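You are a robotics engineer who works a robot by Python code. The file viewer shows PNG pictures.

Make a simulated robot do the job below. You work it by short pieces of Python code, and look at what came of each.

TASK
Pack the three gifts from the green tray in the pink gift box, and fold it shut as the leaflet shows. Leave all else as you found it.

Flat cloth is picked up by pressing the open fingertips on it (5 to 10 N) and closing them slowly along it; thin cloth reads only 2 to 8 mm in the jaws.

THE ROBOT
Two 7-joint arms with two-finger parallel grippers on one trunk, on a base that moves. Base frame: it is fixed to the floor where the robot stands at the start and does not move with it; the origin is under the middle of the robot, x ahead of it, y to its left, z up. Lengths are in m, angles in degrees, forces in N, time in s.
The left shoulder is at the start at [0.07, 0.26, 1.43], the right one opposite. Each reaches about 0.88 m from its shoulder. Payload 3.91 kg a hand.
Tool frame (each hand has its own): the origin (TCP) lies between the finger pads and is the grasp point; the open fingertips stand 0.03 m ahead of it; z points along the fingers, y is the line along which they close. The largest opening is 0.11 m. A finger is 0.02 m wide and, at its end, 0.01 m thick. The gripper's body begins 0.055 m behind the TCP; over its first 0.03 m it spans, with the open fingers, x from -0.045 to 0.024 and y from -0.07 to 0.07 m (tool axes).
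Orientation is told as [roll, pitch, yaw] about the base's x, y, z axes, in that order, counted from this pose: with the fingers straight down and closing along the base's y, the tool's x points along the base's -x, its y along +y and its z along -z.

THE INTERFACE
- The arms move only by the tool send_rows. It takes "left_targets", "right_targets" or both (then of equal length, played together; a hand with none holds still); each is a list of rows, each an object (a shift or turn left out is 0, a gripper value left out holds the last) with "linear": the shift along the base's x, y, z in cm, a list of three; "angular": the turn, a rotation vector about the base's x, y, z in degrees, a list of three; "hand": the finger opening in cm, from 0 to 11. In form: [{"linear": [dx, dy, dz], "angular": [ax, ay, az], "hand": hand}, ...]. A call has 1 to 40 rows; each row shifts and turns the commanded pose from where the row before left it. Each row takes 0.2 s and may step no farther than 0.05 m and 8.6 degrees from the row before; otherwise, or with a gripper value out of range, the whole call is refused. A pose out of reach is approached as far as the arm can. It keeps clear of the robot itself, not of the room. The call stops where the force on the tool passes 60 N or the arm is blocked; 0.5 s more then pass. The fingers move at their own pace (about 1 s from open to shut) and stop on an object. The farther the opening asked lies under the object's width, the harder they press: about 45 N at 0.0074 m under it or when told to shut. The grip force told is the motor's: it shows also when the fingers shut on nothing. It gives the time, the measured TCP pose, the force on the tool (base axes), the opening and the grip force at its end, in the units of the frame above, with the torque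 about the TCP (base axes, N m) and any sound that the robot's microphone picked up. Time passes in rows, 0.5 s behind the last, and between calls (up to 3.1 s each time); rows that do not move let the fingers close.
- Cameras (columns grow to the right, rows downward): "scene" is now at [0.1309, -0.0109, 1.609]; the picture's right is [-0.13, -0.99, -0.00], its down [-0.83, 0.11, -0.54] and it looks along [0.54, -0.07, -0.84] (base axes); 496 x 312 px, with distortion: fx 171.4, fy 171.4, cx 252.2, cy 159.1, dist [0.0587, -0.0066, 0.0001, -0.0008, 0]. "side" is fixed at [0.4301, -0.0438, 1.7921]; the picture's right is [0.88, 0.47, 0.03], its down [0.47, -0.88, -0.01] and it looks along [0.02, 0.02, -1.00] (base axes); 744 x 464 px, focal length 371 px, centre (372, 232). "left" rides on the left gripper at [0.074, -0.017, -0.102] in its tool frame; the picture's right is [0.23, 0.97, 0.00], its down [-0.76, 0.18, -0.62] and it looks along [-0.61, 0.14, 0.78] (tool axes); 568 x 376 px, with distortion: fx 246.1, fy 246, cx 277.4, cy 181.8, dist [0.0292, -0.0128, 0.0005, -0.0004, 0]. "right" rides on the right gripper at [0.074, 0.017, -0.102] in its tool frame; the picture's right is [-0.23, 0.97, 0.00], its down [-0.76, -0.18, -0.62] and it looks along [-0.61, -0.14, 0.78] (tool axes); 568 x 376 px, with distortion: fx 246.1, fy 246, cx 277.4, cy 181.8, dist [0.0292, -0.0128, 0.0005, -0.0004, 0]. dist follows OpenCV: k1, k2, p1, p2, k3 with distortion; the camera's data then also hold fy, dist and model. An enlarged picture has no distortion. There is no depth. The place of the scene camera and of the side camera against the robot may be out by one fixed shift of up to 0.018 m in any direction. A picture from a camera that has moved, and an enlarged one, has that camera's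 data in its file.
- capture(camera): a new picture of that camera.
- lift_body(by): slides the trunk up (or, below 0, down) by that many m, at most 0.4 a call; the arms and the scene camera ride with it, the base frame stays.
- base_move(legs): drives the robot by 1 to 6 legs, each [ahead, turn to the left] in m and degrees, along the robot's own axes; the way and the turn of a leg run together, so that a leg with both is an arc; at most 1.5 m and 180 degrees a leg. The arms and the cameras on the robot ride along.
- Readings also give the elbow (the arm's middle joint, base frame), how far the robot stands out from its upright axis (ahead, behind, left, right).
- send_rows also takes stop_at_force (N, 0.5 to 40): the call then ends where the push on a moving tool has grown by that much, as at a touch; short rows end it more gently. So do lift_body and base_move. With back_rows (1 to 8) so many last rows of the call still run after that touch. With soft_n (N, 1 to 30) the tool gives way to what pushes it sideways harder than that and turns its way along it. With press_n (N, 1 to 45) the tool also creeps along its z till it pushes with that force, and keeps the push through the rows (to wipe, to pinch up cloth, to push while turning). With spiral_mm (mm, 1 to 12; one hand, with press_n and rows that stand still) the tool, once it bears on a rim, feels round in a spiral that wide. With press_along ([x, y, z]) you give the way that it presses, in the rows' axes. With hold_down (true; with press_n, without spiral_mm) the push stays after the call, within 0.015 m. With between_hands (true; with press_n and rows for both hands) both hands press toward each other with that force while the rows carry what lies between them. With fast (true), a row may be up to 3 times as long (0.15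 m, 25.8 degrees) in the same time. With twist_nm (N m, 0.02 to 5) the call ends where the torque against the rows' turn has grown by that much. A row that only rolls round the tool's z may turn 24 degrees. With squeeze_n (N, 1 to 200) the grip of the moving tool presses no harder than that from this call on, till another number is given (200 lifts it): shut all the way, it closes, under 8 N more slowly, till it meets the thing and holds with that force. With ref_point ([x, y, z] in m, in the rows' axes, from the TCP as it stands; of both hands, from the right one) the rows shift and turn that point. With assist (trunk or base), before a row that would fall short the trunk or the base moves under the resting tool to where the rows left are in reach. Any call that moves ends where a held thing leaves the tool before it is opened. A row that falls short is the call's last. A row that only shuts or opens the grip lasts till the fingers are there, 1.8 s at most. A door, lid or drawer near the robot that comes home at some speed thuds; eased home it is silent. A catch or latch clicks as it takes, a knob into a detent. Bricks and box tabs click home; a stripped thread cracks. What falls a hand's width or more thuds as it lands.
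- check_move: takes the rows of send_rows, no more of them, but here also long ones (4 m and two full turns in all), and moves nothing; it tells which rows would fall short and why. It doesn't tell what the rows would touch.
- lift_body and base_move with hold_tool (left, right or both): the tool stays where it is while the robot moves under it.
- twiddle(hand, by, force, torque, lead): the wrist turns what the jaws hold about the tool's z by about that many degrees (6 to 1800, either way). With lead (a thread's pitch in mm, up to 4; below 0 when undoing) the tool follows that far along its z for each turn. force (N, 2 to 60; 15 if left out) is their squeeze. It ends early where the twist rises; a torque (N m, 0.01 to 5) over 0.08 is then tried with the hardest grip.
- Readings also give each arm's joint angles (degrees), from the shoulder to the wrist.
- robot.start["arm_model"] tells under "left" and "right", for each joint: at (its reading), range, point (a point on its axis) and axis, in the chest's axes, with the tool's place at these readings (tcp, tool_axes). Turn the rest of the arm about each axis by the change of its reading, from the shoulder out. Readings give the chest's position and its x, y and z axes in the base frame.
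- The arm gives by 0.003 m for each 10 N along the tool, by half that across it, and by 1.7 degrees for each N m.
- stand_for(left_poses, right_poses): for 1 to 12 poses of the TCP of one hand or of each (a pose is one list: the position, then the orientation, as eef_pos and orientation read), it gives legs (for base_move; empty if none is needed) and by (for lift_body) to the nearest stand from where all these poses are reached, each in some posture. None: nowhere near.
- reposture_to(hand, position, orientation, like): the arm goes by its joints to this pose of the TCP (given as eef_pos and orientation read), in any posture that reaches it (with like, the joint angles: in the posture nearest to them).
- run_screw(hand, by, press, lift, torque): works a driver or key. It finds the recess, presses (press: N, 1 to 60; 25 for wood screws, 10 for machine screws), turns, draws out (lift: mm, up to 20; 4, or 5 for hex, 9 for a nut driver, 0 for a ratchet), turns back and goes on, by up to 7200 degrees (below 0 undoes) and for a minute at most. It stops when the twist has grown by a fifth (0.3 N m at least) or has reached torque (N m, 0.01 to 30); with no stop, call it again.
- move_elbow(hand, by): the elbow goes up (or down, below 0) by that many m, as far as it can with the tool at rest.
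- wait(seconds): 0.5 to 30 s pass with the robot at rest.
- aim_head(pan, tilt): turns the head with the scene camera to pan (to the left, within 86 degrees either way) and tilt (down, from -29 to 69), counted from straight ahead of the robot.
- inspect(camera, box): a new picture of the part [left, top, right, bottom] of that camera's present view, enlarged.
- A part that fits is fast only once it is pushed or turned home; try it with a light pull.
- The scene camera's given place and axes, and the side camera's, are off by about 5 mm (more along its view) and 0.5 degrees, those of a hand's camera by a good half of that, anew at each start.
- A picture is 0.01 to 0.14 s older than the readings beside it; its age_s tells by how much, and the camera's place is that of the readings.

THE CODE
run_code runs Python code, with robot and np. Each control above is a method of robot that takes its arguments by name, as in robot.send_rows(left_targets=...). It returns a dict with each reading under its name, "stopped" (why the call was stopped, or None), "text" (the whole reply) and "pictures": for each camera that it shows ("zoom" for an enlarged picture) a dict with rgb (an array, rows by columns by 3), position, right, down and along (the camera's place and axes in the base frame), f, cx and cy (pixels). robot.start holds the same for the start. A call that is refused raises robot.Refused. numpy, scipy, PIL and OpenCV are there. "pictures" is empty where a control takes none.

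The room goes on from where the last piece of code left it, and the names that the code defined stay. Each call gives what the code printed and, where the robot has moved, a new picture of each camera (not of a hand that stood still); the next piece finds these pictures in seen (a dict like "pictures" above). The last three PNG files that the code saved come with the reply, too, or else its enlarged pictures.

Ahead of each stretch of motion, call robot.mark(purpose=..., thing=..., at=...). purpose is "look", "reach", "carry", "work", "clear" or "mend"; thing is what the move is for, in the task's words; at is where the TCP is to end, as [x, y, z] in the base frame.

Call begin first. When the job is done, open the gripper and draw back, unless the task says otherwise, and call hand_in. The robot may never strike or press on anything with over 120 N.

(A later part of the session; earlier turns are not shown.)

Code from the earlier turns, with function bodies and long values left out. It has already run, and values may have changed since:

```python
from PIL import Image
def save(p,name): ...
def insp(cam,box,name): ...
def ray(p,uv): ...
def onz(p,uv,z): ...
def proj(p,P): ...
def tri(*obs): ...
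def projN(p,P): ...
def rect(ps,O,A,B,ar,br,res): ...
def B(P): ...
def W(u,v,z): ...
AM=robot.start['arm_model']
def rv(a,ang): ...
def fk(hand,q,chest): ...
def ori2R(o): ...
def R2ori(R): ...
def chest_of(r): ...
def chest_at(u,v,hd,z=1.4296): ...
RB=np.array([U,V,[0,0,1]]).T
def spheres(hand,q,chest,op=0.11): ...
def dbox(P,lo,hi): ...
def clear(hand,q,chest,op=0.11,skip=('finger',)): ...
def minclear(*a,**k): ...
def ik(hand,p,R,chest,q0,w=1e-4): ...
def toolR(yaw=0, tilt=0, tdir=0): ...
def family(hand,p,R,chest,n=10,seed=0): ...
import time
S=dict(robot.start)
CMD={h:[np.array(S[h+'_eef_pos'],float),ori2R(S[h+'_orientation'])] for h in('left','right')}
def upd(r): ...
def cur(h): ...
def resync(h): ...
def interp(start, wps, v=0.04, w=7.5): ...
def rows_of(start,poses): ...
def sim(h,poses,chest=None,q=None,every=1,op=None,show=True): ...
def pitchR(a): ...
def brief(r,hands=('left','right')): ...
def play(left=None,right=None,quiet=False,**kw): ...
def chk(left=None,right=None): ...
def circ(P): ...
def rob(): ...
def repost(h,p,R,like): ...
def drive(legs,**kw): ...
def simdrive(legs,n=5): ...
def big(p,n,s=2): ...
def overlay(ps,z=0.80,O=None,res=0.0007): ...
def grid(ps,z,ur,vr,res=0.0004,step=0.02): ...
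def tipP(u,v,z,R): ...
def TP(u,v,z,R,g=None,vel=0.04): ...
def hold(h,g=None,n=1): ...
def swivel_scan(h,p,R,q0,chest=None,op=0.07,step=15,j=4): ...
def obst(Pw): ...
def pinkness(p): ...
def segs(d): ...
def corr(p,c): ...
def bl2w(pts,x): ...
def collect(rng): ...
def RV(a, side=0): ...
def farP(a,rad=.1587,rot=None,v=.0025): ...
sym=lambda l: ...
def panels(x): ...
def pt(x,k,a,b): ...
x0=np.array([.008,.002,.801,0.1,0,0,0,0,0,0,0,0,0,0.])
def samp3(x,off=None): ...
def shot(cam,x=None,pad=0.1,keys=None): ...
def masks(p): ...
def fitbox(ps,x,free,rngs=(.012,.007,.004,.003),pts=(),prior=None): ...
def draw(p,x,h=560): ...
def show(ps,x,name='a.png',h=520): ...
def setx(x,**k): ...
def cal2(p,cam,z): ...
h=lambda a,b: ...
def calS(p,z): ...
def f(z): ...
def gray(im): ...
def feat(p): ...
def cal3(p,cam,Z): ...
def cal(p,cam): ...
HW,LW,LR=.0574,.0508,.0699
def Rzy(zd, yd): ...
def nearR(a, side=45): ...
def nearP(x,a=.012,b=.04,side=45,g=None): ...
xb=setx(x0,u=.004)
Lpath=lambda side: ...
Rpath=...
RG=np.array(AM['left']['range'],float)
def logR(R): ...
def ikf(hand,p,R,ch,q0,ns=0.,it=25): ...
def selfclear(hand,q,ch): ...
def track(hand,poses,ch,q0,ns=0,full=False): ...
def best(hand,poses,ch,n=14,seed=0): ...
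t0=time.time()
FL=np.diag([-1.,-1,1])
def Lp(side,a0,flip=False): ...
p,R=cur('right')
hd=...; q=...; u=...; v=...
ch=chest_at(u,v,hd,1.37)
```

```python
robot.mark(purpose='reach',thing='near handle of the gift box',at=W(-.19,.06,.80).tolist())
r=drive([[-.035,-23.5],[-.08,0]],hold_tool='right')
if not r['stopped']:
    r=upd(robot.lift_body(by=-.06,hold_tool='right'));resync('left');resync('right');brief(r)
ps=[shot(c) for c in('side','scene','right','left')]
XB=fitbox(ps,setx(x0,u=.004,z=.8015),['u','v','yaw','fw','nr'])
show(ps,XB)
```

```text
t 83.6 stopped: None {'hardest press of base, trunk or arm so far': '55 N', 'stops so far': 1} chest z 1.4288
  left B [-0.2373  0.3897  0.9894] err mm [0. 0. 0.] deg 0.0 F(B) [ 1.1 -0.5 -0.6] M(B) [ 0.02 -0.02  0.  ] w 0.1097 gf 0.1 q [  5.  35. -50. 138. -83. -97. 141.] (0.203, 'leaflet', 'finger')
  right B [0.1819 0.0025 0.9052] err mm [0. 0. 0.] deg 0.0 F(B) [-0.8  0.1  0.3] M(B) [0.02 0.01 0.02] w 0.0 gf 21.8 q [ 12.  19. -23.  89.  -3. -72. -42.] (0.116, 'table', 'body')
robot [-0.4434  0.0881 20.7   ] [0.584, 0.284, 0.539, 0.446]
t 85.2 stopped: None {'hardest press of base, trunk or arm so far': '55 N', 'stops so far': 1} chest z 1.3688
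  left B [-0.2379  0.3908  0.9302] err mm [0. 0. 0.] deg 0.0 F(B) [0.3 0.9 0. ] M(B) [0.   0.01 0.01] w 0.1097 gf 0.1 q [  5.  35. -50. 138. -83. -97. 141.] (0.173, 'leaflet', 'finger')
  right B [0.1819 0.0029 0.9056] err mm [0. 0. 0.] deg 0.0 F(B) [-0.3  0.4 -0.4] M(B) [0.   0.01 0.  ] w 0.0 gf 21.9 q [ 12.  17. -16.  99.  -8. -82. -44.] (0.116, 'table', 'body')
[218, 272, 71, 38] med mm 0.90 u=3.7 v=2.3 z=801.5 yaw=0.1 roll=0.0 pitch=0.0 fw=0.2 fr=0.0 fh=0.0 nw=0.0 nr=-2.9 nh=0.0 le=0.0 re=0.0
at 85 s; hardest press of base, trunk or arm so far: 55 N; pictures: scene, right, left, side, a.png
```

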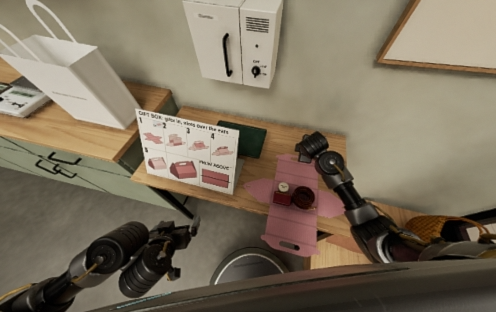

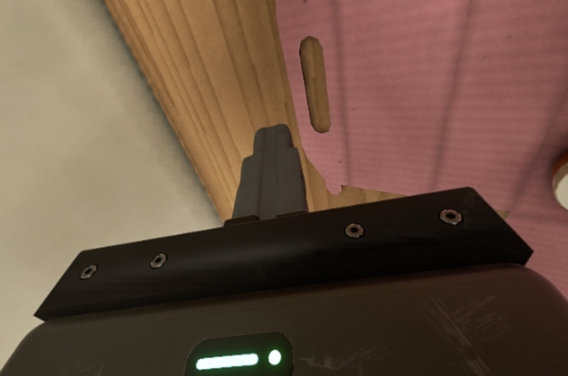

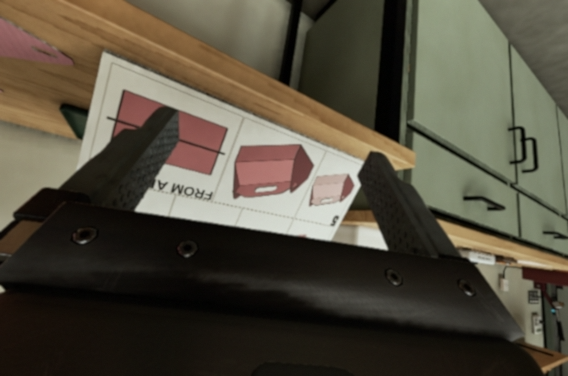

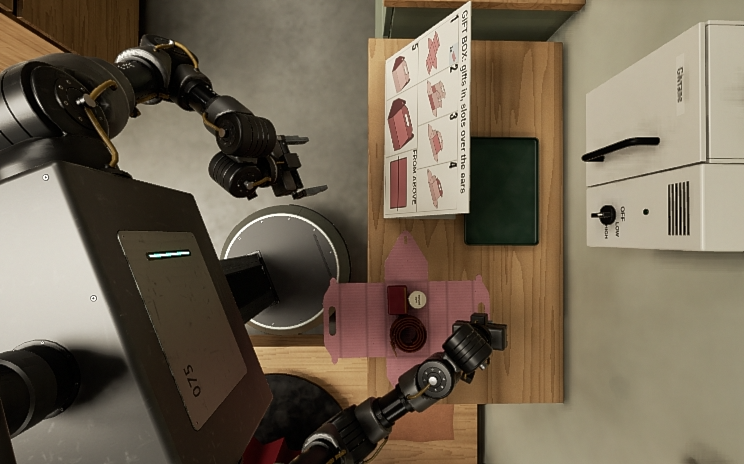

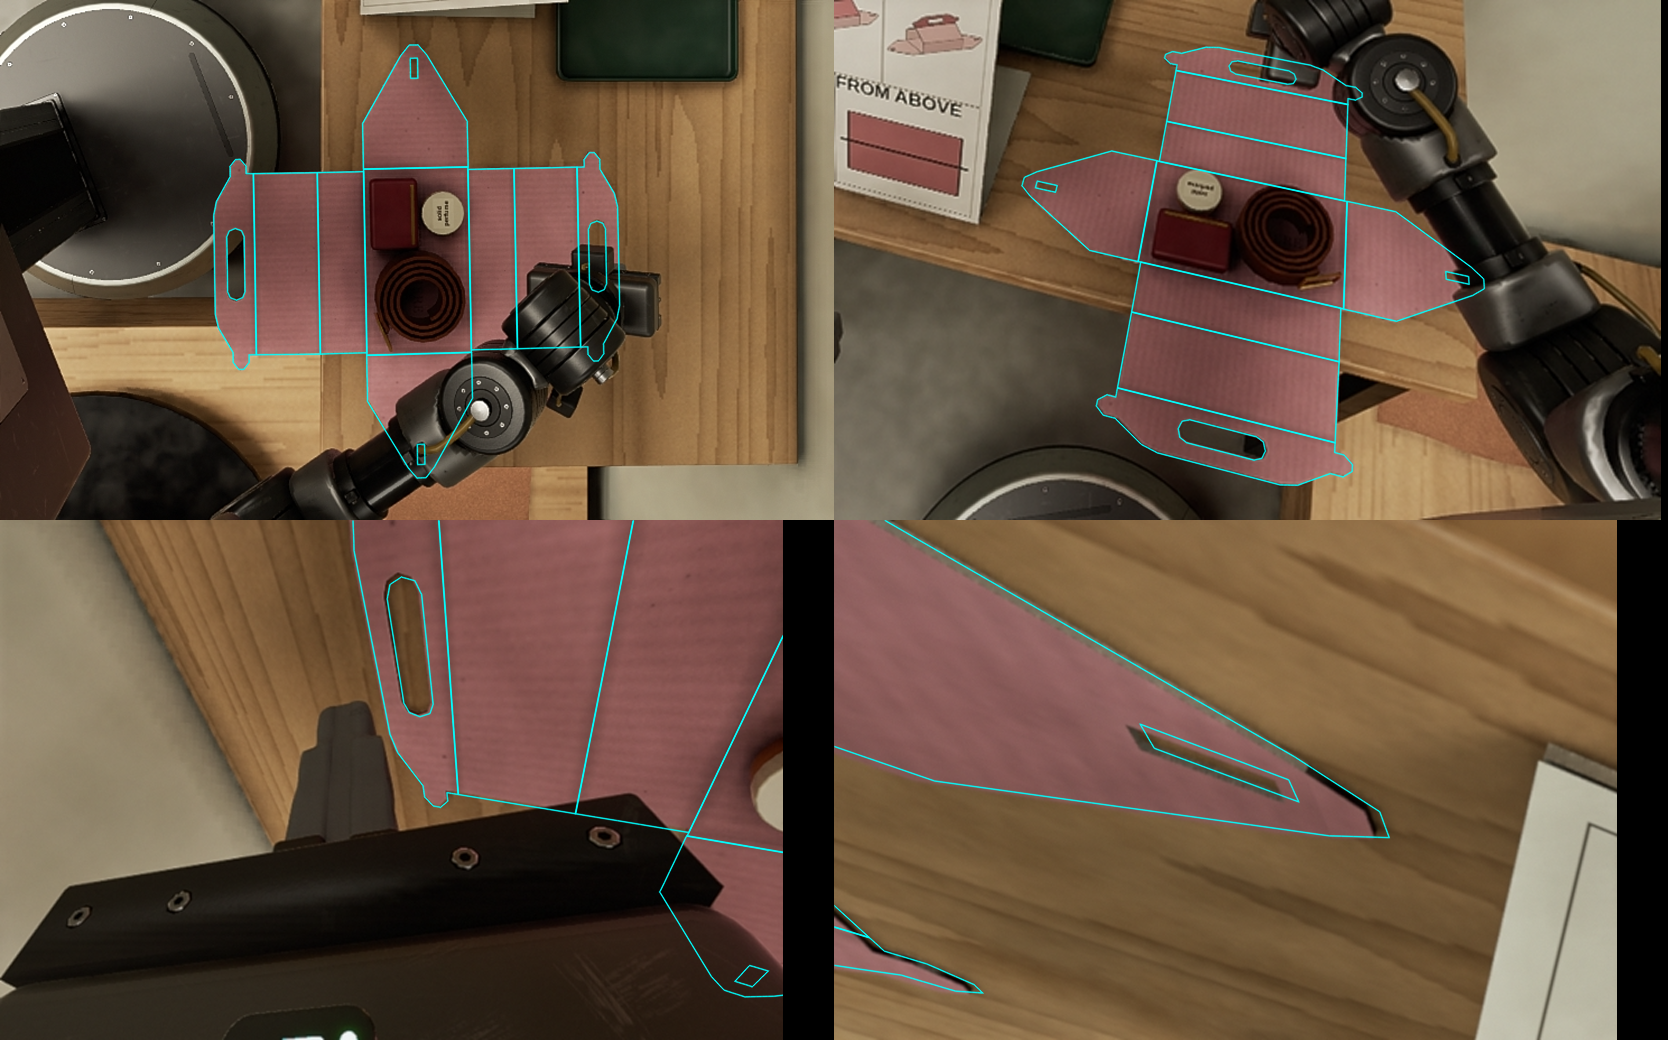

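```python
SIDE=50
def LP(x,back=0,g=None,a=.012,b=.04):
    p,R,_=nearP(x,a=a,b=b,side=SIDE);return(p-back*R[:,2],R@FL,g)
def jpath(h,q1,n=10):
    q0=np.array(S[h+'_joint angles']);ch=chest_of(S)
    for s in np.linspace(0,1,n):
        q=q0+(np.array(q1)-q0)*s;p,R,_,_=fk(h,q,ch);print('  tip',B(p+.03*R[:,2]).round(3),minclear(h,q,ch,S[h+'_gripper_width'],skip=()),round(selfclear(h,q,ch),3))
xb=setx(XB,fw=0,nr=-1,z=.801)
ch=chest_of(S)
pL,RL,_=LP(xb,.14);qLt,e=ikf('left',pL,RL,ch,[8,11,-100,66,33,28,-65]);print(qLt,e,B(pL));jpath('left',qLt)
pR,RR,_,_=TP(.218,.004,.84,RV(0));qRt,e=ikf('right',pR,RR,ch,[68,24,-105,60,-58,5,60]);print(qRt,e);jpath('right',qRt)
print(track('left',[(pL,RL),LP(xb,.07)]+Lp(50,0,True),ch,qLt));print(track('right',[(pR,RR)]+Rpath,ch,qRt))
```

```text
[   5.0916   26.918  -102.0211   74.2101   38.9158   37.0297  -65.6632] 2.6960045733730944e-06 [-0.2959  0.1721  0.7977]
  tip [-0.22   0.396  0.907] (0.139, 'table', 'finger') 0.119
  tip [-0.256  0.329  0.847] (0.145, 'table', 'finger') 0.137
  tip [-0.285  0.261  0.81 ] (0.155, 'table', 'finger') 0.113
  tip [-0.3    0.199  0.788] (0.154, 'table', 'finger') 0.099
  tip [-0.3    0.152  0.775] (0.14, 'table', 'finger') 0.093
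  tip [-0.288  0.124  0.766] (0.119, 'table', 'finger') 0.082
  tip [-0.273  0.114  0.761] (0.101, 'table', 'finger') 0.076
  tip [-0.262  0.119  0.763] (0.097, 'table', 'finger') 0.076
  tip [-0.261  0.133  0.775] (0.12, 'table', 'finger') 0.084
  tip [-0.277  0.149  0.798] (0.163, 'table', 'finger') 0.095
[  72.9831   25.324  -109.4698   56.826   -59.3168    1.0104   55.1354] 6.975473899810102e-05
  tip [0.197 0.003 0.88 ] (0.075, 'table', 'finger') 0.237
  tip [0.214 0.085 0.891] (0.084, 'table', 'finger') 0.232
  tip [0.214 0.154 0.895] (0.088, 'table', 'finger') 0.229
  tip [0.202 0.205 0.889] (0.082, 'table', 'finger') 0.229
  tip [0.185 0.23  0.873] (0.066, 'table', 'finger') 0.232
  tip [0.172 0.228 0.852] (0.046, 'table', 'finger') 0.236
  tip [0.169 0.2   0.83 ] (0.026, 'table', 'finger') 0.243
  tip [0.177 0.149 0.817] (0.015, 'table', 'finger') 0.252
  tip [0.195 0.081 0.819] (0.018, 'table', 'finger') 0.263
  tip [0.218 0.004 0.84 ] (0.04, 'table', 'finger') 0.276
{'margin': 22, 'step': 10, 'clear': (0.045, 'leaflet', 'j5'), 'self': 0.067, 'q0': [5, 27, -102, 74, 39, 37, -66], 'q1': [54, -1, -84, 71, -49, 3, 36]}
{'margin': 10, 'step': 22, 'clear': (0.114, 'table', 'body'), 'self': 0.205, 'q0': [73, 25, -109, 57, -59, 1, 55], 'q1': [68, 51, -94, 116, -64, 5, 86]}
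at 85 s; hardest press of base, trunk or arm so far: 55 N; pictures: none, as the robot has not moved
```

```python
robot.mark(purpose='reach',thing='near handle of the gift box',at=LP(xb)[0].tolist())
r=repost('left',pL,RL,qLt)
if not r['stopped']:
    robot.mark(purpose='reach',thing='far handle of the gift box',at=tipP(.218,.004,.80,RV(0)).tolist())
    print('elbow',B(S['right_elbow']),B(fk('right',qRt,ch)[2][3]))
    pr=interp(CMD['right'],[TP(.219,.004,.83,RV(0),2.1)]);q=sim('right',pr)
    pl=interp(CMD['left'],[LP(xb,.06,3.0)[:3]+(.02,)])
    chk(left=pl,right=pr)
    swivel_scan('right',*CMD['right'],S['right_joint angles'],j=2,step=20)
```

```text
t 89.5 stopped: None {'hardest press of base, trunk or arm so far': '55 N', 'stops so far': 1} chest z 1.3686
  left B [-0.2965  0.1719  0.7989] err mm [-0.5 -0.5  1.2] deg 0.2 F(B) [ 0.6 -0.7  0.5] M(B) [ 0.01  0.   -0.02] w 0.1097 gf 0.1 q [   5.   27. -102.   74.   39.   37.  -66.] (0.171, 'table', 'cam')
elbow [-0.151  -0.1899  1.016 ] [ 0.0756 -0.14    1.2554]
0 [0.189 0.003 0.896] 0.0 [ 14.  11.  -7.  94. -12. -85. -50.] (0.115, 'table', 'body')
1 [0.197 0.003 0.887] 0.0 [ 17.   7.  -1.  88. -14. -89. -55.] (0.114, 'table', 'body')
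2 [0.204 0.004 0.878] 0.0 [ 21.   4.   3.  82. -16. -91. -58.] (0.111, 'table', 'body')
3 [0.212 0.004 0.869] 0.0 [ 25.   3.   6.  74. -16. -94. -60.] (0.108, 'table', 'body')
4 [0.219 0.004 0.86 ] 0.0 [ 30.   3.   8.  65. -16. -95. -62.] (0.104, 'table', 'body')
every row is in reach
    [ 12.  17. -15.  99.  -8. -82. -44.] (0.116, 'table', 'body')
at 90 s; hardest press of base, trunk or arm so far: 55 N; pictures: scene, left, side
```

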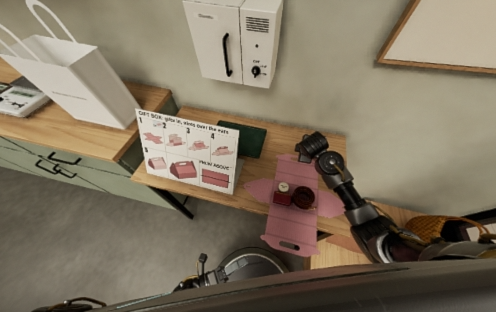

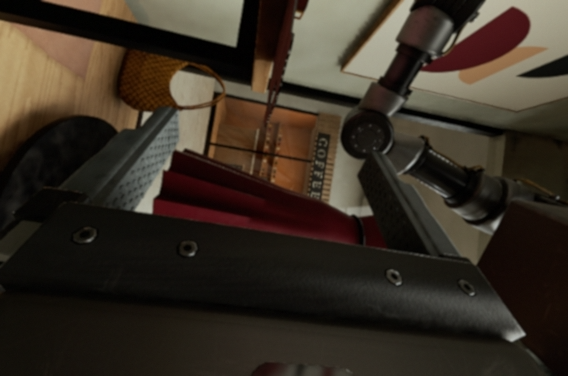

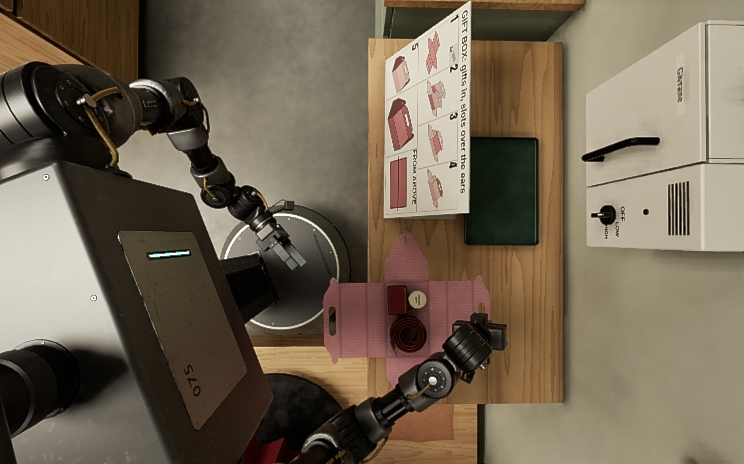

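```python
def nullscan(h,p,R,q0,ch=None,step=6,every=4):
    ch=ch or chest_of(S);q0,_=ikf(h,p,R,ch,q0);out=[]
    for sg in(-1,1):
        q=q0.copy();prev=None;L=[]
        for i in range(70):
            pp,RR,pts,ax=fk(h,q,ch);n=np.linalg.svd(np.vstack([np.cross(ax,pp-pts).T,.2*ax.T]))[2][-1]
            n=n*sg if prev is None else n*np.sign(n@prev);prev=n
            q=q+n*step
            if np.minimum(q-RG[:,0],RG[:,1]-q).min()<1.5:break
            q,e=ikf(h,p,R,ch,q);L.append(q)
        out=out+([q0]+L if sg==1 else L[::-1])
    for q in out[::every]+[out[-1]]:print('   ',q.round(),'elbow',B(fk(h,q,ch)[2][3]).round(3),minclear(h,q,ch,.03))
nullscan('right',*CMD['right'],S['right_joint angles'])
print()
nullscan('right',pR,RR,[30,3,8,65,-16,-95,-62])
for z,u,v in((.88,.19,-.03),(.87,.21,-.02)):
    p_,R_,_,_=TP(u,v,z,RV(0));q_,e=ikf('right',p_,R_,ch,qRt);print(q_);jpath('right',q_)
```

```text
[  21.  -21.   18.   94.   65.  -60. -156.] elbow [-0.185  0.043  1.047] (0.116, 'table', 'body')
    [  17.  -11.    3.   93.   67.  -67. -142.] elbow [-0.182 -0.014  1.023] (0.116, 'table', 'body')
    [  15.   -2.   -9.   94.   64.  -74. -126.] elbow [-0.174 -0.069  1.012] (0.116, 'table', 'body')
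    [  14.    5.  -17.   95.   54.  -78. -107.] elbow [-0.168 -0.113  1.009] (0.116, 'table', 'body')
    [ 12.  10. -19.  97.  39. -81. -90.] elbow [-0.165 -0.144  1.009] (0.116, 'table', 'body')
    [ 12.  13. -18.  98.  22. -82. -73.] elbow [-0.163 -0.165  1.011] (0.116, 'table', 'body')
    [ 12.  15. -17.  99.   5. -82. -56.] elbow [-0.158 -0.18   1.015] (0.116, 'table', 'body')
    [ 12.  17. -15.  99. -13. -82. -40.] elbow [-0.15  -0.19   1.019] (0.116, 'table', 'body')
    [ 14.  19. -15.  98. -30. -81. -24.] elbow [-0.136 -0.198  1.027] (0.116, 'table', 'body')
    [ 17.  21. -16.  96. -46. -80.  -6.] elbow [-0.115 -0.206  1.038] (0.116, 'table', 'body')
    [ 22.  25. -22.  95. -59. -77.  12.] elbow [-0.087 -0.218  1.057] (0.116, 'table', 'body')
    [ 28.  30. -34.  94. -66. -72.  28.] elbow [-0.054 -0.232  1.086] (0.116, 'table', 'body')
    [ 37.  35. -50.  93. -67. -65.  42.] elbow [-0.019 -0.243  1.123] (0.116, 'table', 'body')
    [ 47.  38. -67.  94. -65. -59.  53.] elbow [ 0.011 -0.246  1.163] (0.116, 'table', 'body')
    [ 58.  39. -85.  94. -60. -54.  62.] elbow [ 0.038 -0.238  1.204] (0.116, 'table', 'body')
    [  68.   37. -103.   95.  -55.  -48.   71.] elbow [ 0.061 -0.221  1.245] (0.116, 'table', 'body')
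    [  78.   33. -121.   96.  -49.  -43.   79.] elbow [ 0.079 -0.192  1.286] (0.116, 'table', 'body')
    [  86.   26. -138.   97.  -41.  -38.   89.] elbow [ 0.09  -0.15   1.324] (0.116, 'table', 'body')
    [  88.   24. -142.   97.  -38.  -37.   91.] elbow [ 0.091 -0.137  1.333] (0.116, 'table', 'body')

    [  51.  -12.   39.   44.   82.  -54. -169.] elbow [-0.021  0.03   1.151] (0.088, 'unit', 'j5')
    [  46.   -9.   22.   44.   82.  -68. -160.] elbow [-0.029  0.013  1.13 ] (0.099, 'unit', 'j5')
    [  42.   -5.    6.   47.   78.  -82. -149.] elbow [-0.039 -0.01   1.108] (0.112, 'unit', 'j5')
    [  37.   -1.   -3.   53.   67.  -91. -134.] elbow [-0.051 -0.036  1.087] (0.114, 'table', 'body')
    [  34.    1.   -5.   60.   52.  -95. -118.] elbow [-0.064 -0.055  1.071] (0.114, 'table', 'body')
    [  31.    2.   -3.   64.   34.  -96. -102.] elbow [-0.074 -0.067  1.061] (0.114, 'table', 'body')
    [ 29.   3.   1.  67.  16. -97. -88.] elbow [-0.081 -0.074  1.055] (0.114, 'table', 'body')
    [ 29.   3.   6.  68.  -2. -97. -73.] elbow [-0.082 -0.077  1.053] (0.114, 'table', 'body')
    [ 30.   3.  10.  67. -21. -97. -59.] elbow [-0.078 -0.079  1.056] (0.114, 'table', 'body')
    [ 31.   4.  13.  63. -39. -96. -44.] elbow [-0.067 -0.082  1.063] (0.114, 'table', 'body')
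    [ 34.   5.  14.  58. -56. -95. -28.] elbow [-0.05  -0.089  1.075] (0.114, 'table', 'body')
    [ 38.   9.  10.  51. -71. -90. -12.] elbow [-0.029 -0.101  1.092] (0.114, 'table', 'body')
    [ 42.  13.  -2.  46. -79. -79.   2.] elbow [-0.006 -0.117  1.114] (0.114, 'table', 'body')
    [ 46.  18. -18.  44. -82. -65.  13.] elbow [ 0.013 -0.131  1.135] (0.114, 'table', 'body')
    [ 50.  21. -35.  44. -81. -51.  21.] elbow [ 0.027 -0.14   1.155] (0.114, 'table', 'body')
    [ 54.  23. -52.  46. -79. -37.  28.] elbow [ 0.04  -0.146  1.175] (0.114, 'table', 'body')
    [ 59.  25. -69.  48. -75. -25.  35.] elbow [ 0.051 -0.149  1.197] (0.114, 'table', 'body')
    [ 65.  26. -86.  52. -70. -13.  43.] elbow [ 0.062 -0.149  1.22 ] (0.114, 'table', 'body')
    [  71.   26. -103.   55.  -63.   -2.   52.] elbow [ 0.072 -0.143  1.246] (0.114, 'table', 'body')
    [  77.   24. -120.   59.  -53.    6.   61.] elbow [ 0.08  -0.133  1.271] (0.114, 'table', 'body')
    [  82.   21. -136.   63.  -42.   13.   71.] elbow [ 0.086 -0.115  1.296] (0.114, 'table', 'body')
    [  84.   19. -143.   64.  -36.   16.   77.] elbow [ 0.087 -0.105  1.307] (0.114, 'table', 'body')
[  76.3711   35.5008 -106.8494   75.5187  -63.3246   -4.7188   61.2397]
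  tip [0.197 0.003 0.88 ] (0.074, 'table', 'finger') 0.237
  tip [0.221 0.079 0.907] (0.1, 'table', 'finger') 0.235
  tip [0.225 0.145 0.925] (0.101, 'unit', 'body') 0.235
  tip [0.216 0.191 0.931] (0.096, 'leaflet', 'body') 0.239
  tip [0.2   0.214 0.923] (0.083, 'leaflet', 'body') 0.245
  tip [0.186 0.21  0.906] (0.09, 'leaflet', 'body') 0.254
  tip [0.178 0.18  0.886] (0.081, 'table', 'finger') 0.264
  tip [0.178 0.126 0.871] (0.068, 'table', 'finger') 0.277
  tip [0.184 0.054 0.867] (0.066, 'table', 'finger') 0.291
  tip [ 0.19 -0.03  0.88] (0.08, 'table', 'finger') 0.306
[  75.8663   31.6471 -108.0171   67.1712  -61.9934   -1.5861   57.7403]
  tip [0.197 0.003 0.88 ] (0.074, 'table', 'finger') 0.237
  tip [0.219 0.082 0.901] (0.094, 'table', 'finger') 0.234
  tip [0.222 0.149 0.914] (0.106, 'unit', 'body') 0.233
  tip [0.213 0.196 0.915] (0.094, 'leaflet', 'body') 0.235
  tip [0.199 0.22  0.904] (0.082, 'leaflet', 'body') 0.24
  tip [0.186 0.216 0.886] (0.079, 'table', 'finger') 0.247
  tip [0.182 0.186 0.866] (0.061, 'table', 'finger') 0.257
  tip [0.186 0.133 0.853] (0.05, 'table', 'finger') 0.268
  tip [0.197 0.062 0.853] (0.052, 'table', 'finger') 0.281
  tip [ 0.21 -0.02  0.87] (0.07, 'table', 'finger') 0.296
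at 90 s; hardest press of base, trunk or arm so far: 55 N; pictures: none, as the robot has not moved
```

```python
r=upd(robot.move_elbow(hand='right',by=0.235));resync('right');brief(r,['right'])
if S['right_joint angles'][2]<-70:
    pl=interp(CMD['left'],[LP(xb,.055,3.0)[:3]+(.015,)])
    pr=interp(CMD['right'],[TP(.219,.004,.83,RV(0),2.1),TP(.2195,.004,.808,RV(0))]);q=sim('right',pr,every=3)
    if chk(left=pl,right=pr):
        r=play(left=pl,right=pr,squeeze_n=200)
        ps=[shot(c) for c in('side','scene','right','left')]
        show(ps,xb)
        z=insp('right',[220,85,340,165],'c.png')
        Image.fromarray(grid([z],.802,(.18,.26),(-.04,.06),.00015,.01)).save('c.png')
        big(insp('left',[200,40,380,160],'b.png'),'b.png')
```

```text
t 92.2 stopped: None {'right hand out of reach, approached as far as the arm can': 'row 1', 'hardest press of base, trunk or arm so far': '55 N', 'stops so far': 1} chest z 1.3676
  right B [0.1819 0.003  0.9055] err mm [0. 0. 0.] deg 0.0 F(B) [0.3 0.3 0.3] M(B) [ 0.01  0.   -0.01] w 0.0 gf 22.0 q [ 58.  39. -85.  95. -61. -54.  62.] (0.116, 'table', 'body')
0 [0.189 0.003 0.896] 0.0 [ 59.  38. -84.  89. -62. -46.  60.] (0.115, 'table', 'body')
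3 [0.212 0.004 0.869] 0.0 [ 62.  30. -82.  63. -68. -23.  48.] (0.108, 'table', 'body')
5 [0.22  0.004 0.838] 0.0 [ 62.  23. -85.  43. -67. -13.  37.] (0.082, 'table', 'body')
every row is in reach
t 94.0 stopped: None {"left joints allow a turn about the tool's z of": [130.0, -310.0], "right joints allow a turn about the tool's z of": [360.0, -250.0], 'hardest press of base, trunk or arm so far': '55 N', 'stops so far': 1} chest z 1.3686
  left B [-0.2405  0.1065  0.7994] err mm [ 0.9 -0.2  0.8] deg 0.2 F(B) [ 0.2 -0.1 -0.1] M(B) [-0.    0.04  0.02] w 0.0296 gf 0.0 q [   8.   17. -102.   70.   36.   32.  -65.] (0.117, 'table', 'cam')
  right B [0.2197 0.0036 0.837 ] err mm [ 0.4 -0.2 -1. ] deg 0.2 F(B) [ 0.   0.7 -0.3] M(B) [0.   0.01 0.01] w 0.021 gf 0.1 q [ 62.  23. -84.  43. -67. -13.  36.] (0.081, 'table', 'body')
at 94 s; hardest press of base, trunk or arm so far: 55 N; pictures: scene, right, left, side, a.png, c.png, b.png
```

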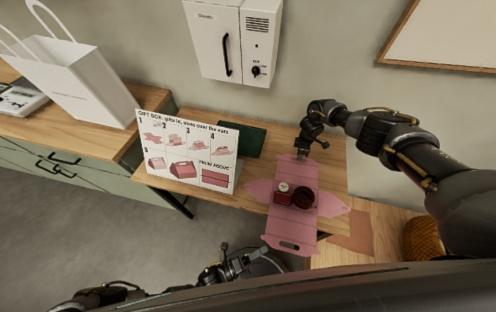

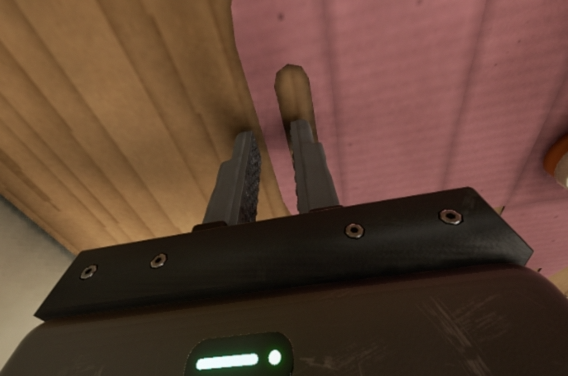

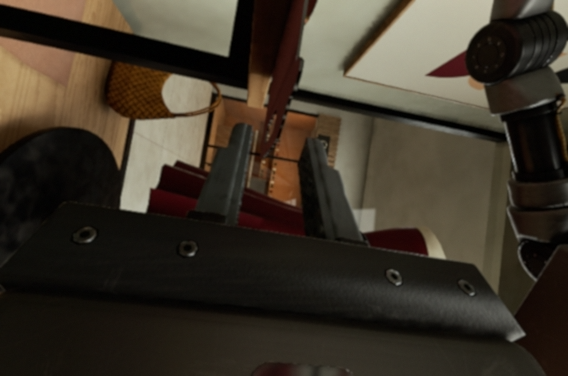

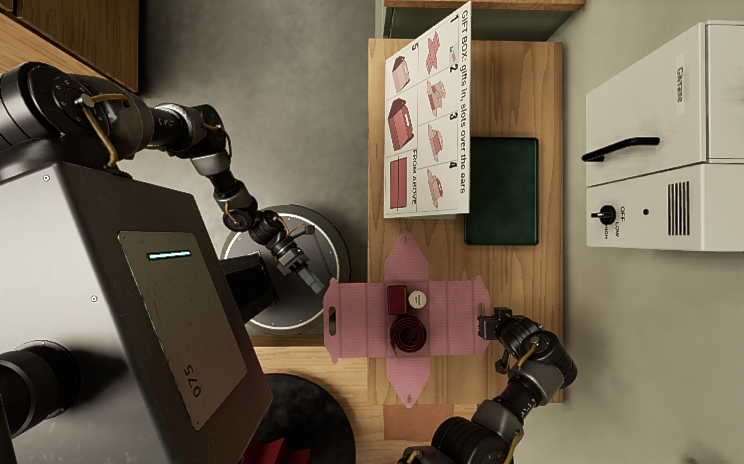

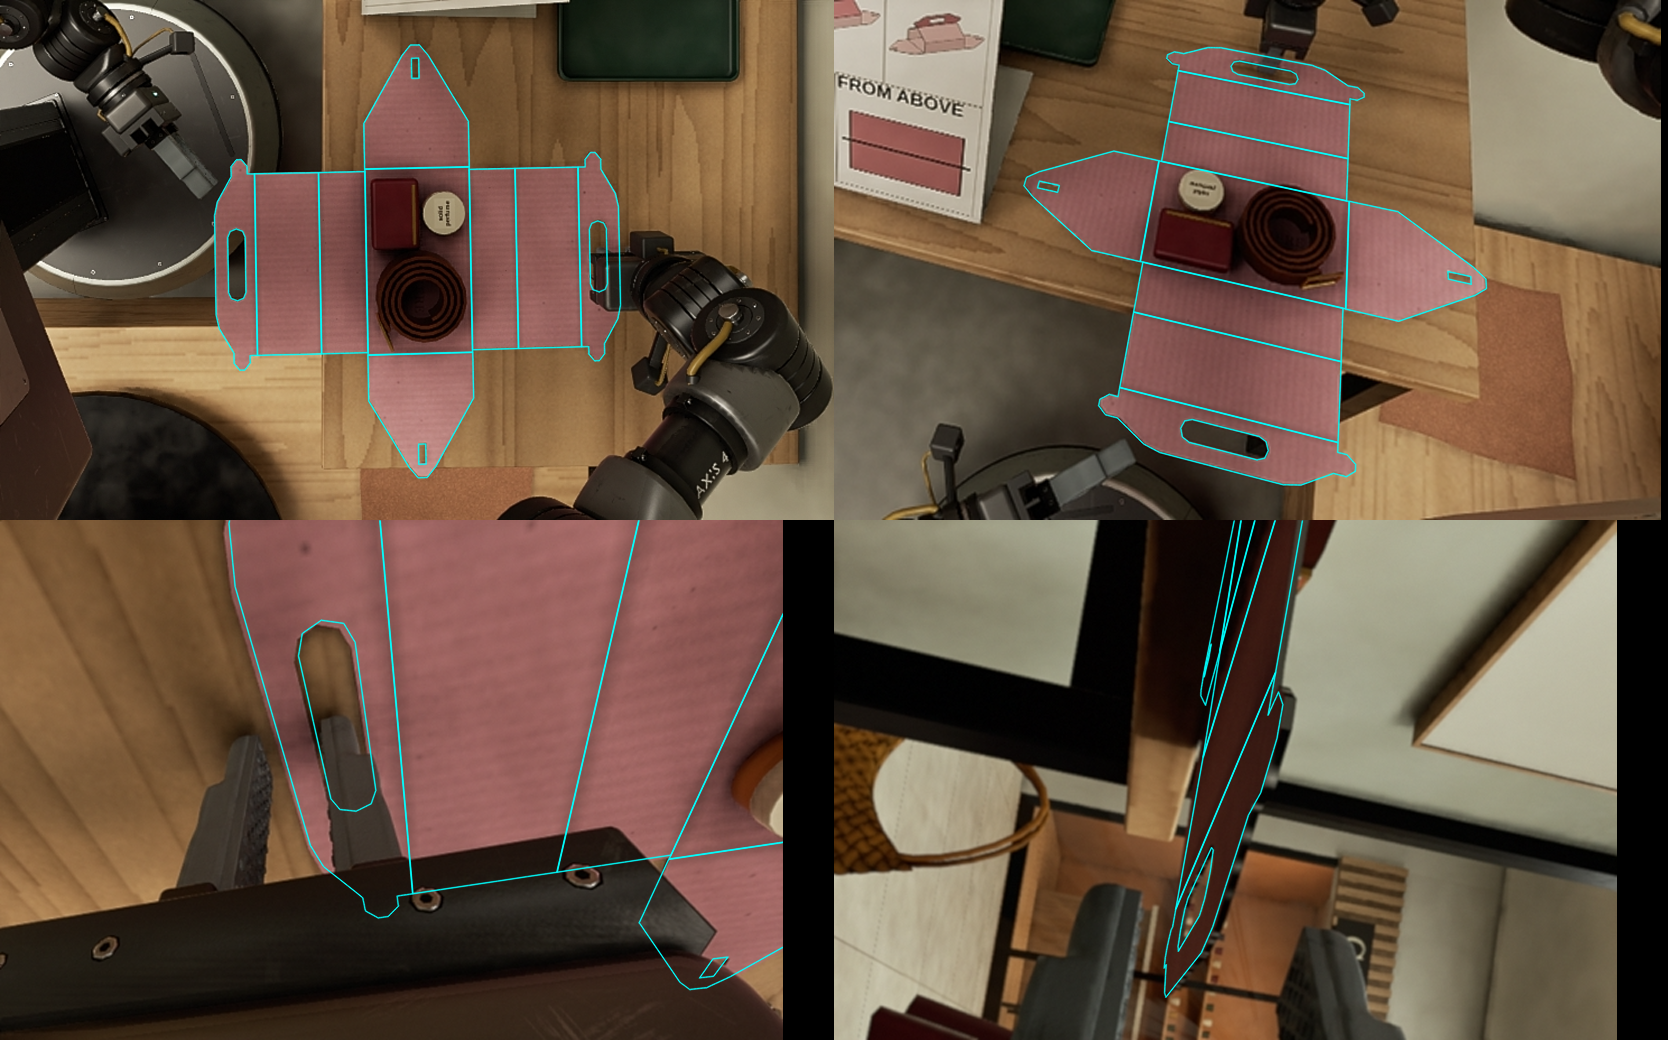

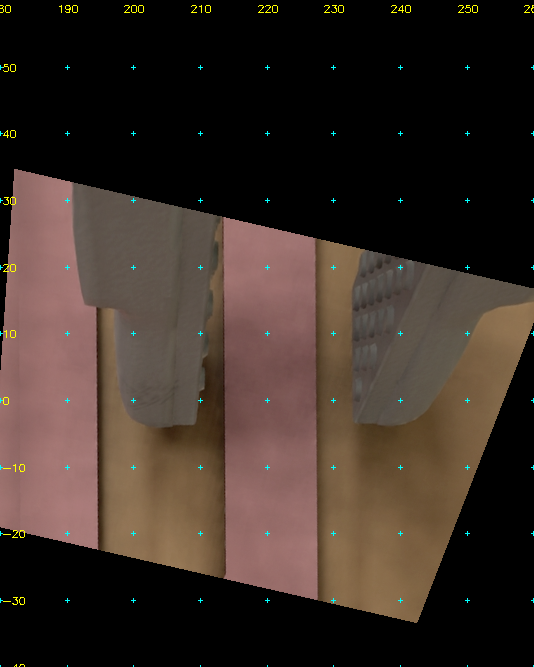

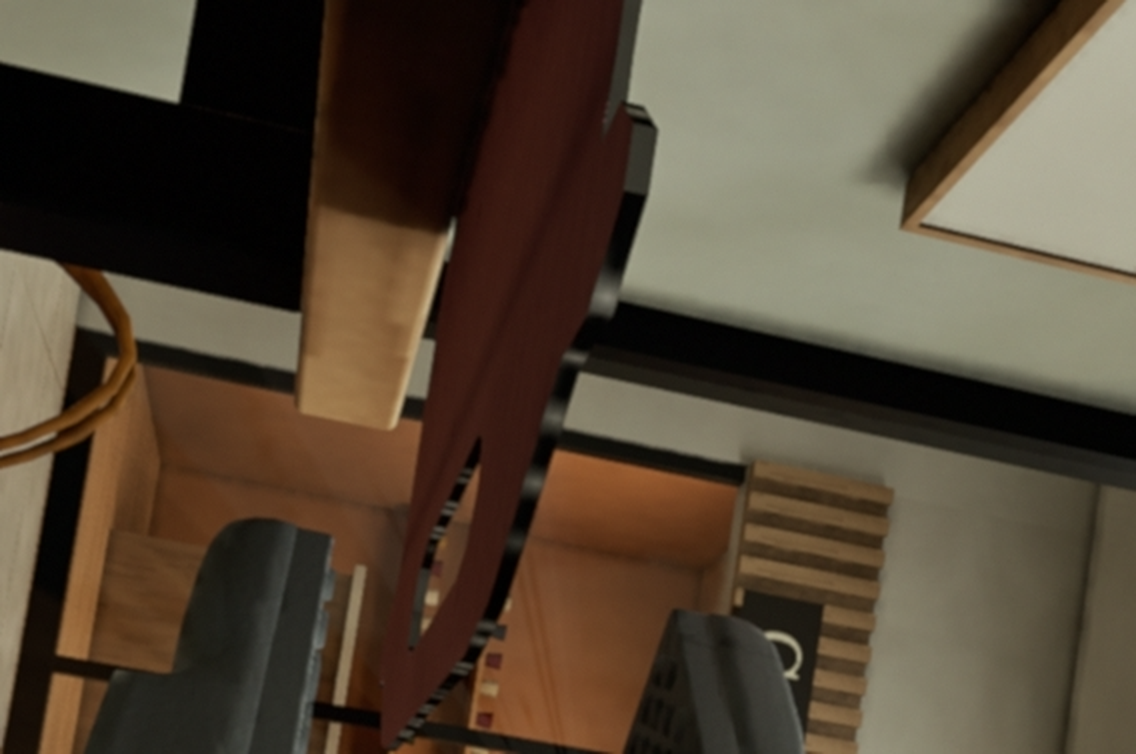

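```python
xb=setx(xb,u=.0042,nr=-.5)
robot.mark(purpose='reach',thing='near handle of the gift box',at=LP(xb)[0].tolist())
r=play(left=interp(CMD['left'],[LP(xb)+(.015,)]),quiet=True)
r=play(left=hold('left',0),squeeze_n=35)
robot.mark(purpose='reach',thing='far handle of the gift box',at=tipP(.217,.004,.80,RV(0)).tolist())
r=play(right=interp(CMD['right'],[TP(.2195,.004,.796,RV(0),None,.0015)]),stop_at_force=3)
def tip(h):
    p,R=cur(h);return B(p+.03*R[:,2])
print('tip',tip('right'))
z=insp('right',[220,85,340,165],'c.png')
Image.fromarray(grid([z],.802,(.18,.26),(-.04,.06),.00015,.01)).save('c.png')
big(insp('left',[200,40,380,160],'b.png'),'b.png');insp('side',[290,260,414,370],'a.png');
```

```text
t 96.6 stopped: None {'left_mean force': [0.01, -0.12, -0.1], 'right_mean force': [0.08, 0.19, 0.04], "left joints allow a turn about the tool's z of": [140.0, -310.0], 'hardest press of base, trunk or arm so far': '55 N', 'stops so far': 1} chest z 1.3686
  left B [-0.206   0.0643  0.8007] err mm [-0.3 -0.9  0.6] deg 0.3 F(B) [ 0.3  0.3 -0.1] M(B) [-0.02  0.03  0.02] w 0.0015 gf 45.2 q [   9.   11. -100.   66.   34.   28.  -65.] (0.082, 'table', 'cam')
t 98.8 stopped: stopped in row 8 (right hand): the force on the tool changed by as much as was asked; the commanded pose now lies on the row's line, as far along as the tool got {"right joints allow a turn about the tool's z of": [360.0, -250.0], 'hardest press of base, trunk or arm so far': '55 N', 'stops so far': 1, 'stopped in row 8 (right hand)': "the force on the tool changed by as much as was asked; the commanded pose now lies on the row's line, as far along as the tool got"} chest z 1.3685
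  right B [0.2198 0.0046 0.83  ] err mm [0. 0. 0.] deg 0.0 F(B) [-0.2 -0.1 -1. ] M(B) [ 0.02  0.03 -0.01] w 0.021 gf 0.5 q [ 61.  22. -84.  41. -66. -13.  35.] (0.075, 'table', 'body')
tip [0.2198 0.0046 0.8   ]
at 99 s; hardest press of base, trunk or arm so far: 55 N; pictures: scene, right, left, side, c.png, b.png, a.png
```

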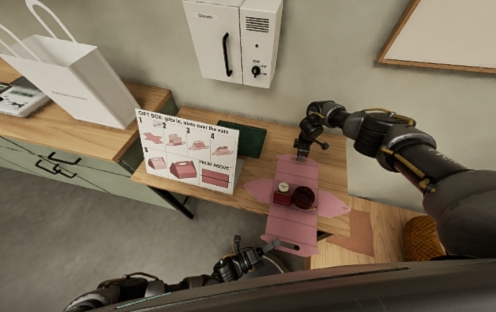

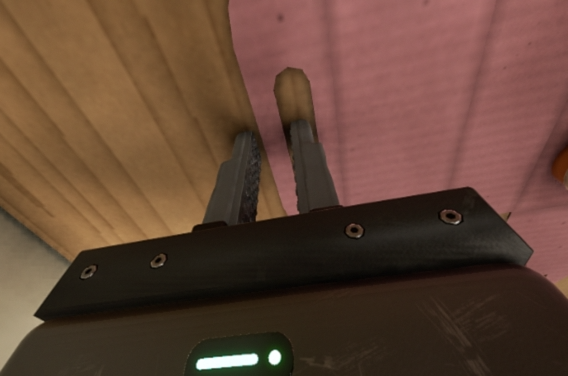

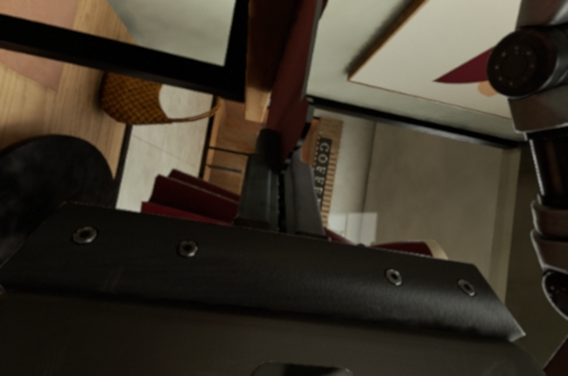

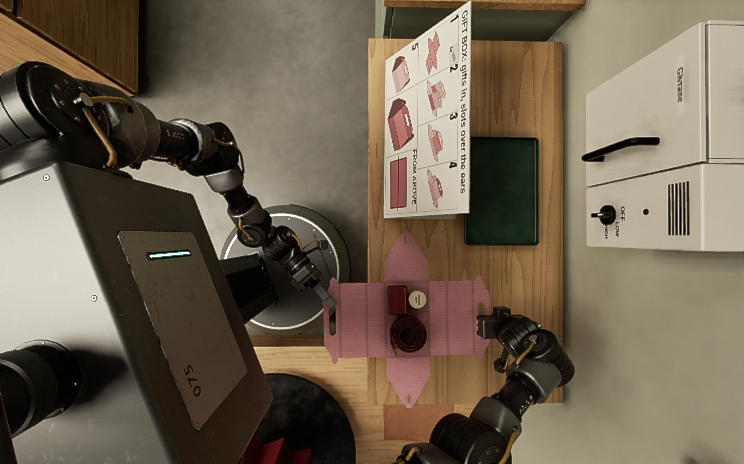

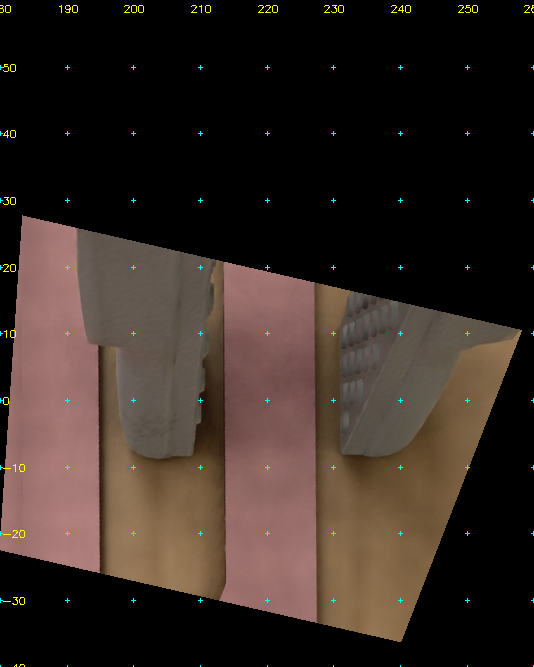

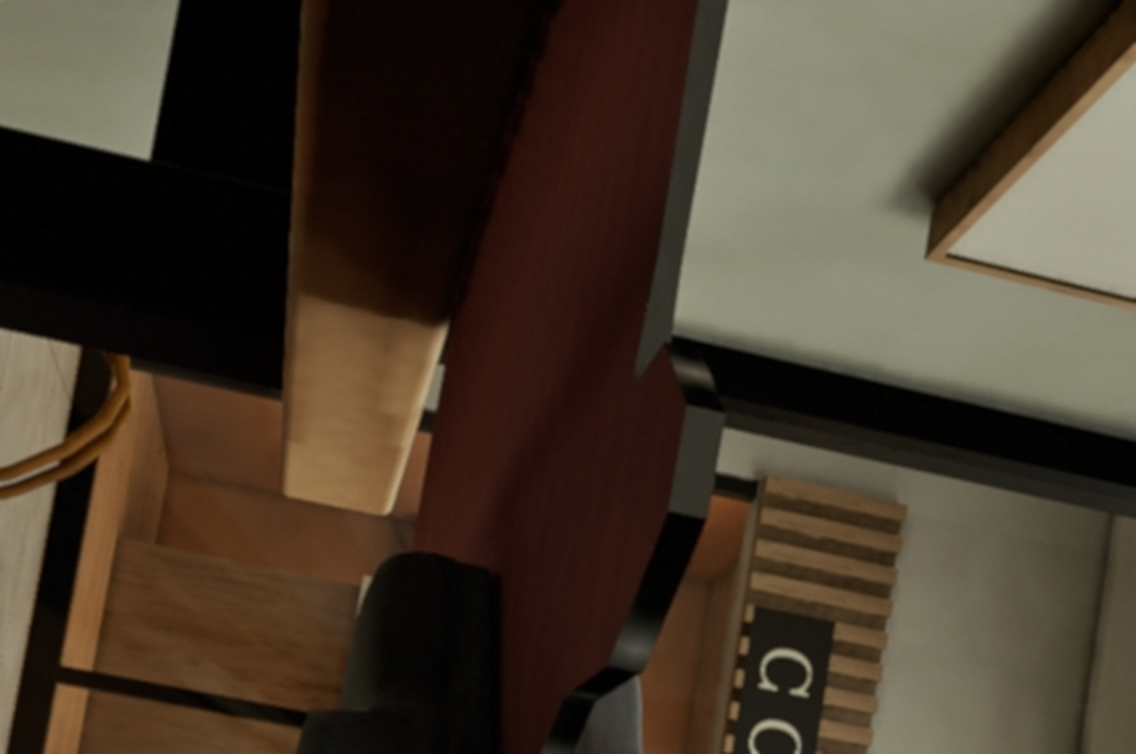

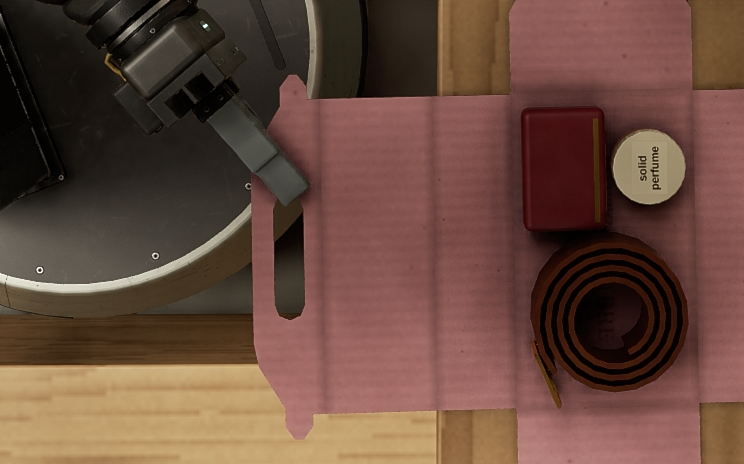

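```python
UC=.2275-.1652  # far floor crease, as the right hand sees it
def edge(b,a,c=0):
    b_,t=np.radians([b,a+b]);L=.1652-LW-c
    return UC+LW*np.cos(b_)+L*np.cos(t),.8008+LW*np.sin(b_)+L*np.sin(t)
def padP(u,z,op=.017,depth=.001,v=.0045,rot=0,side=0,g=None):
    R=RV(rot,side);return (W(u,v,z)+R[:,1]*op/2+(depth-.03)*R[:,2],R,g)
print(RB.T@RV(0)[:,1])
robot.mark(purpose='work',thing='far wall of the gift box',at=padP(*edge(50,28))[0].tolist())
r=play(right=[padP(.2295,.8008,g=1.7),padP(.228,.8008),padP(.2265,.8008),padP(.2252,.8008),padP(.2252,.8008),padP(.2252,.8008)],squeeze_n=200)
print(r.get('left_mean force'),tip('right'))
```

```text
[-1.  0.  0.]
t 100.0 stopped: None {'left_mean force': [-1.06, -0.04, -0.44], 'right_mean force': [1.61, 1.04, 0.16], "right joints allow a turn about the tool's z of": [360.0, -250.0], 'hardest press of base, trunk or arm so far': '55 N', 'stops so far': 1} chest z 1.3686
  right B [0.2171 0.0036 0.8298] err mm [ 0.8 -0.6  0. ] deg 0.1 F(B) [ 1.7  0.1 -0.1] M(B) [ 0.01 -0.04  0.  ] w 0.0172 gf 1.1 q [ 61.  23. -84.  42. -66. -14.  36.] (0.075, 'table', 'body')
[-1.06, -0.04, -0.44] [0.2171 0.0035 0.7998]
at 100 s; hardest press of base, trunk or arm so far: 55 N; pictures: scene, right, side
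```

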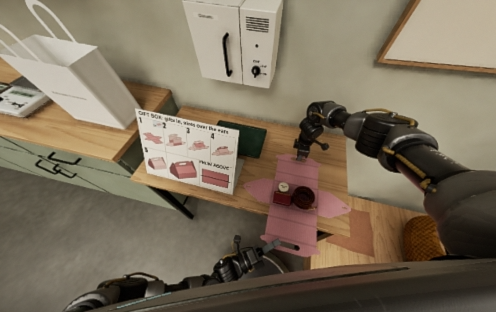

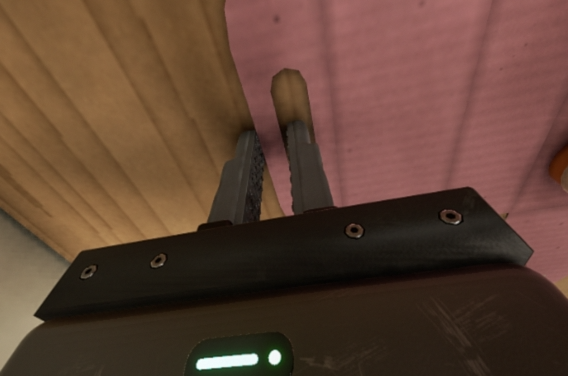

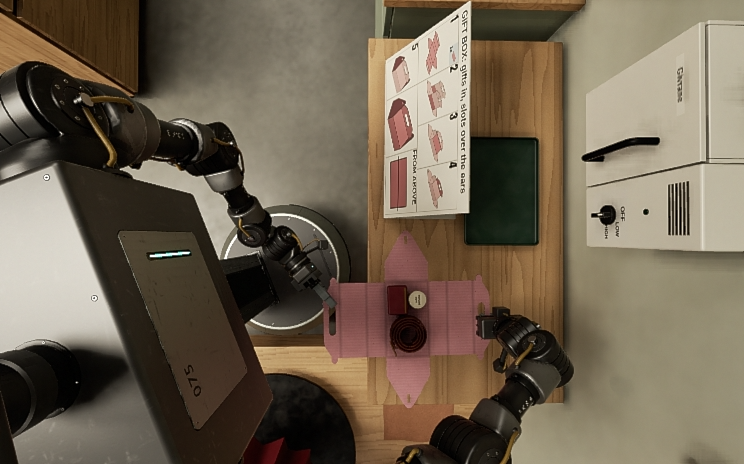

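```python
r=play(right=[padP(*edge(0,0,.004))]*3);print(r.get('left_mean force'),r.get('right_mean force'))
if np.linalg.norm(r['left_mean force'])>2:
    ps_=[padP(*edge(0,a,.004)) for a in(1.5,4,8,12,16,20,24)]
    r=play(right=ps_+ps_[-1:]*2)
ps=[shot(c) for c in('side','scene','right','left')]
XB=fitbox(ps[:3],setx(xb,u=.002,fr=24),['u','v','yaw','fw','fr','fh'])
show(ps,XB)
big(insp('right',[220,85,340,165],'c.png'),'c.png')
```

```text
t 100.7 stopped: None {'left_mean force': [-2.39, -0.98, -0.03], 'right_mean force': [3.33, 1.1, 0.63], "right joints allow a turn about the tool's z of": [360.0, -250.0], 'hardest press of base, trunk or arm so far': '55 N', 'stops so far': 1} chest z 1.3686
  right B [0.2165 0.0044 0.8306] err mm [1.4 0.6 0.8] deg 0.2 F(B) [ 3.5 -0.6  1.2] M(B) [-0.02 -0.09  0.02] w 0.0176 gf 1.1 q [ 61.  23. -84.  43. -66. -14.  36.] (0.074, 'table', 'body')
[-2.39, -0.98, -0.03] [3.33, 1.1, 0.63]
t 102.6 stopped: None {'left_mean force': [-4.88, -2.29, 0.24], 'right_mean force': [4.71, 1.92, 1.3], "right joints allow a turn about the tool's z of": [140.0, -250.0], 'hardest press of base, trunk or arm so far': '55 N', 'stops so far': 1} chest z 1.3686
  right B [0.2077 0.0039 0.8768] err mm [2.2 0.6 2.1] deg 0.5 F(B) [ 5.7 -0.2  1.4] M(B) [-0.03 -0.2  -0.02] w 0.0176 gf 2.8 q [ 63.  28. -80.  57. -73. -18.  45.] (0.12, 'table', 'body')
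[283, 312, 50] med mm 0.88 u=1.8 v=2.9 z=801.0 yaw=0.0 roll=0.0 pitch=0.0 fw=7.7 fr=11.1 fh=-0.3 nw=0.0 nr=-0.5 nh=0.0 le=0.0 re=0.0
at 103 s; hardest press of base, trunk or arm so far: 55 N; pictures: scene, right, side, a.png, c.png
```

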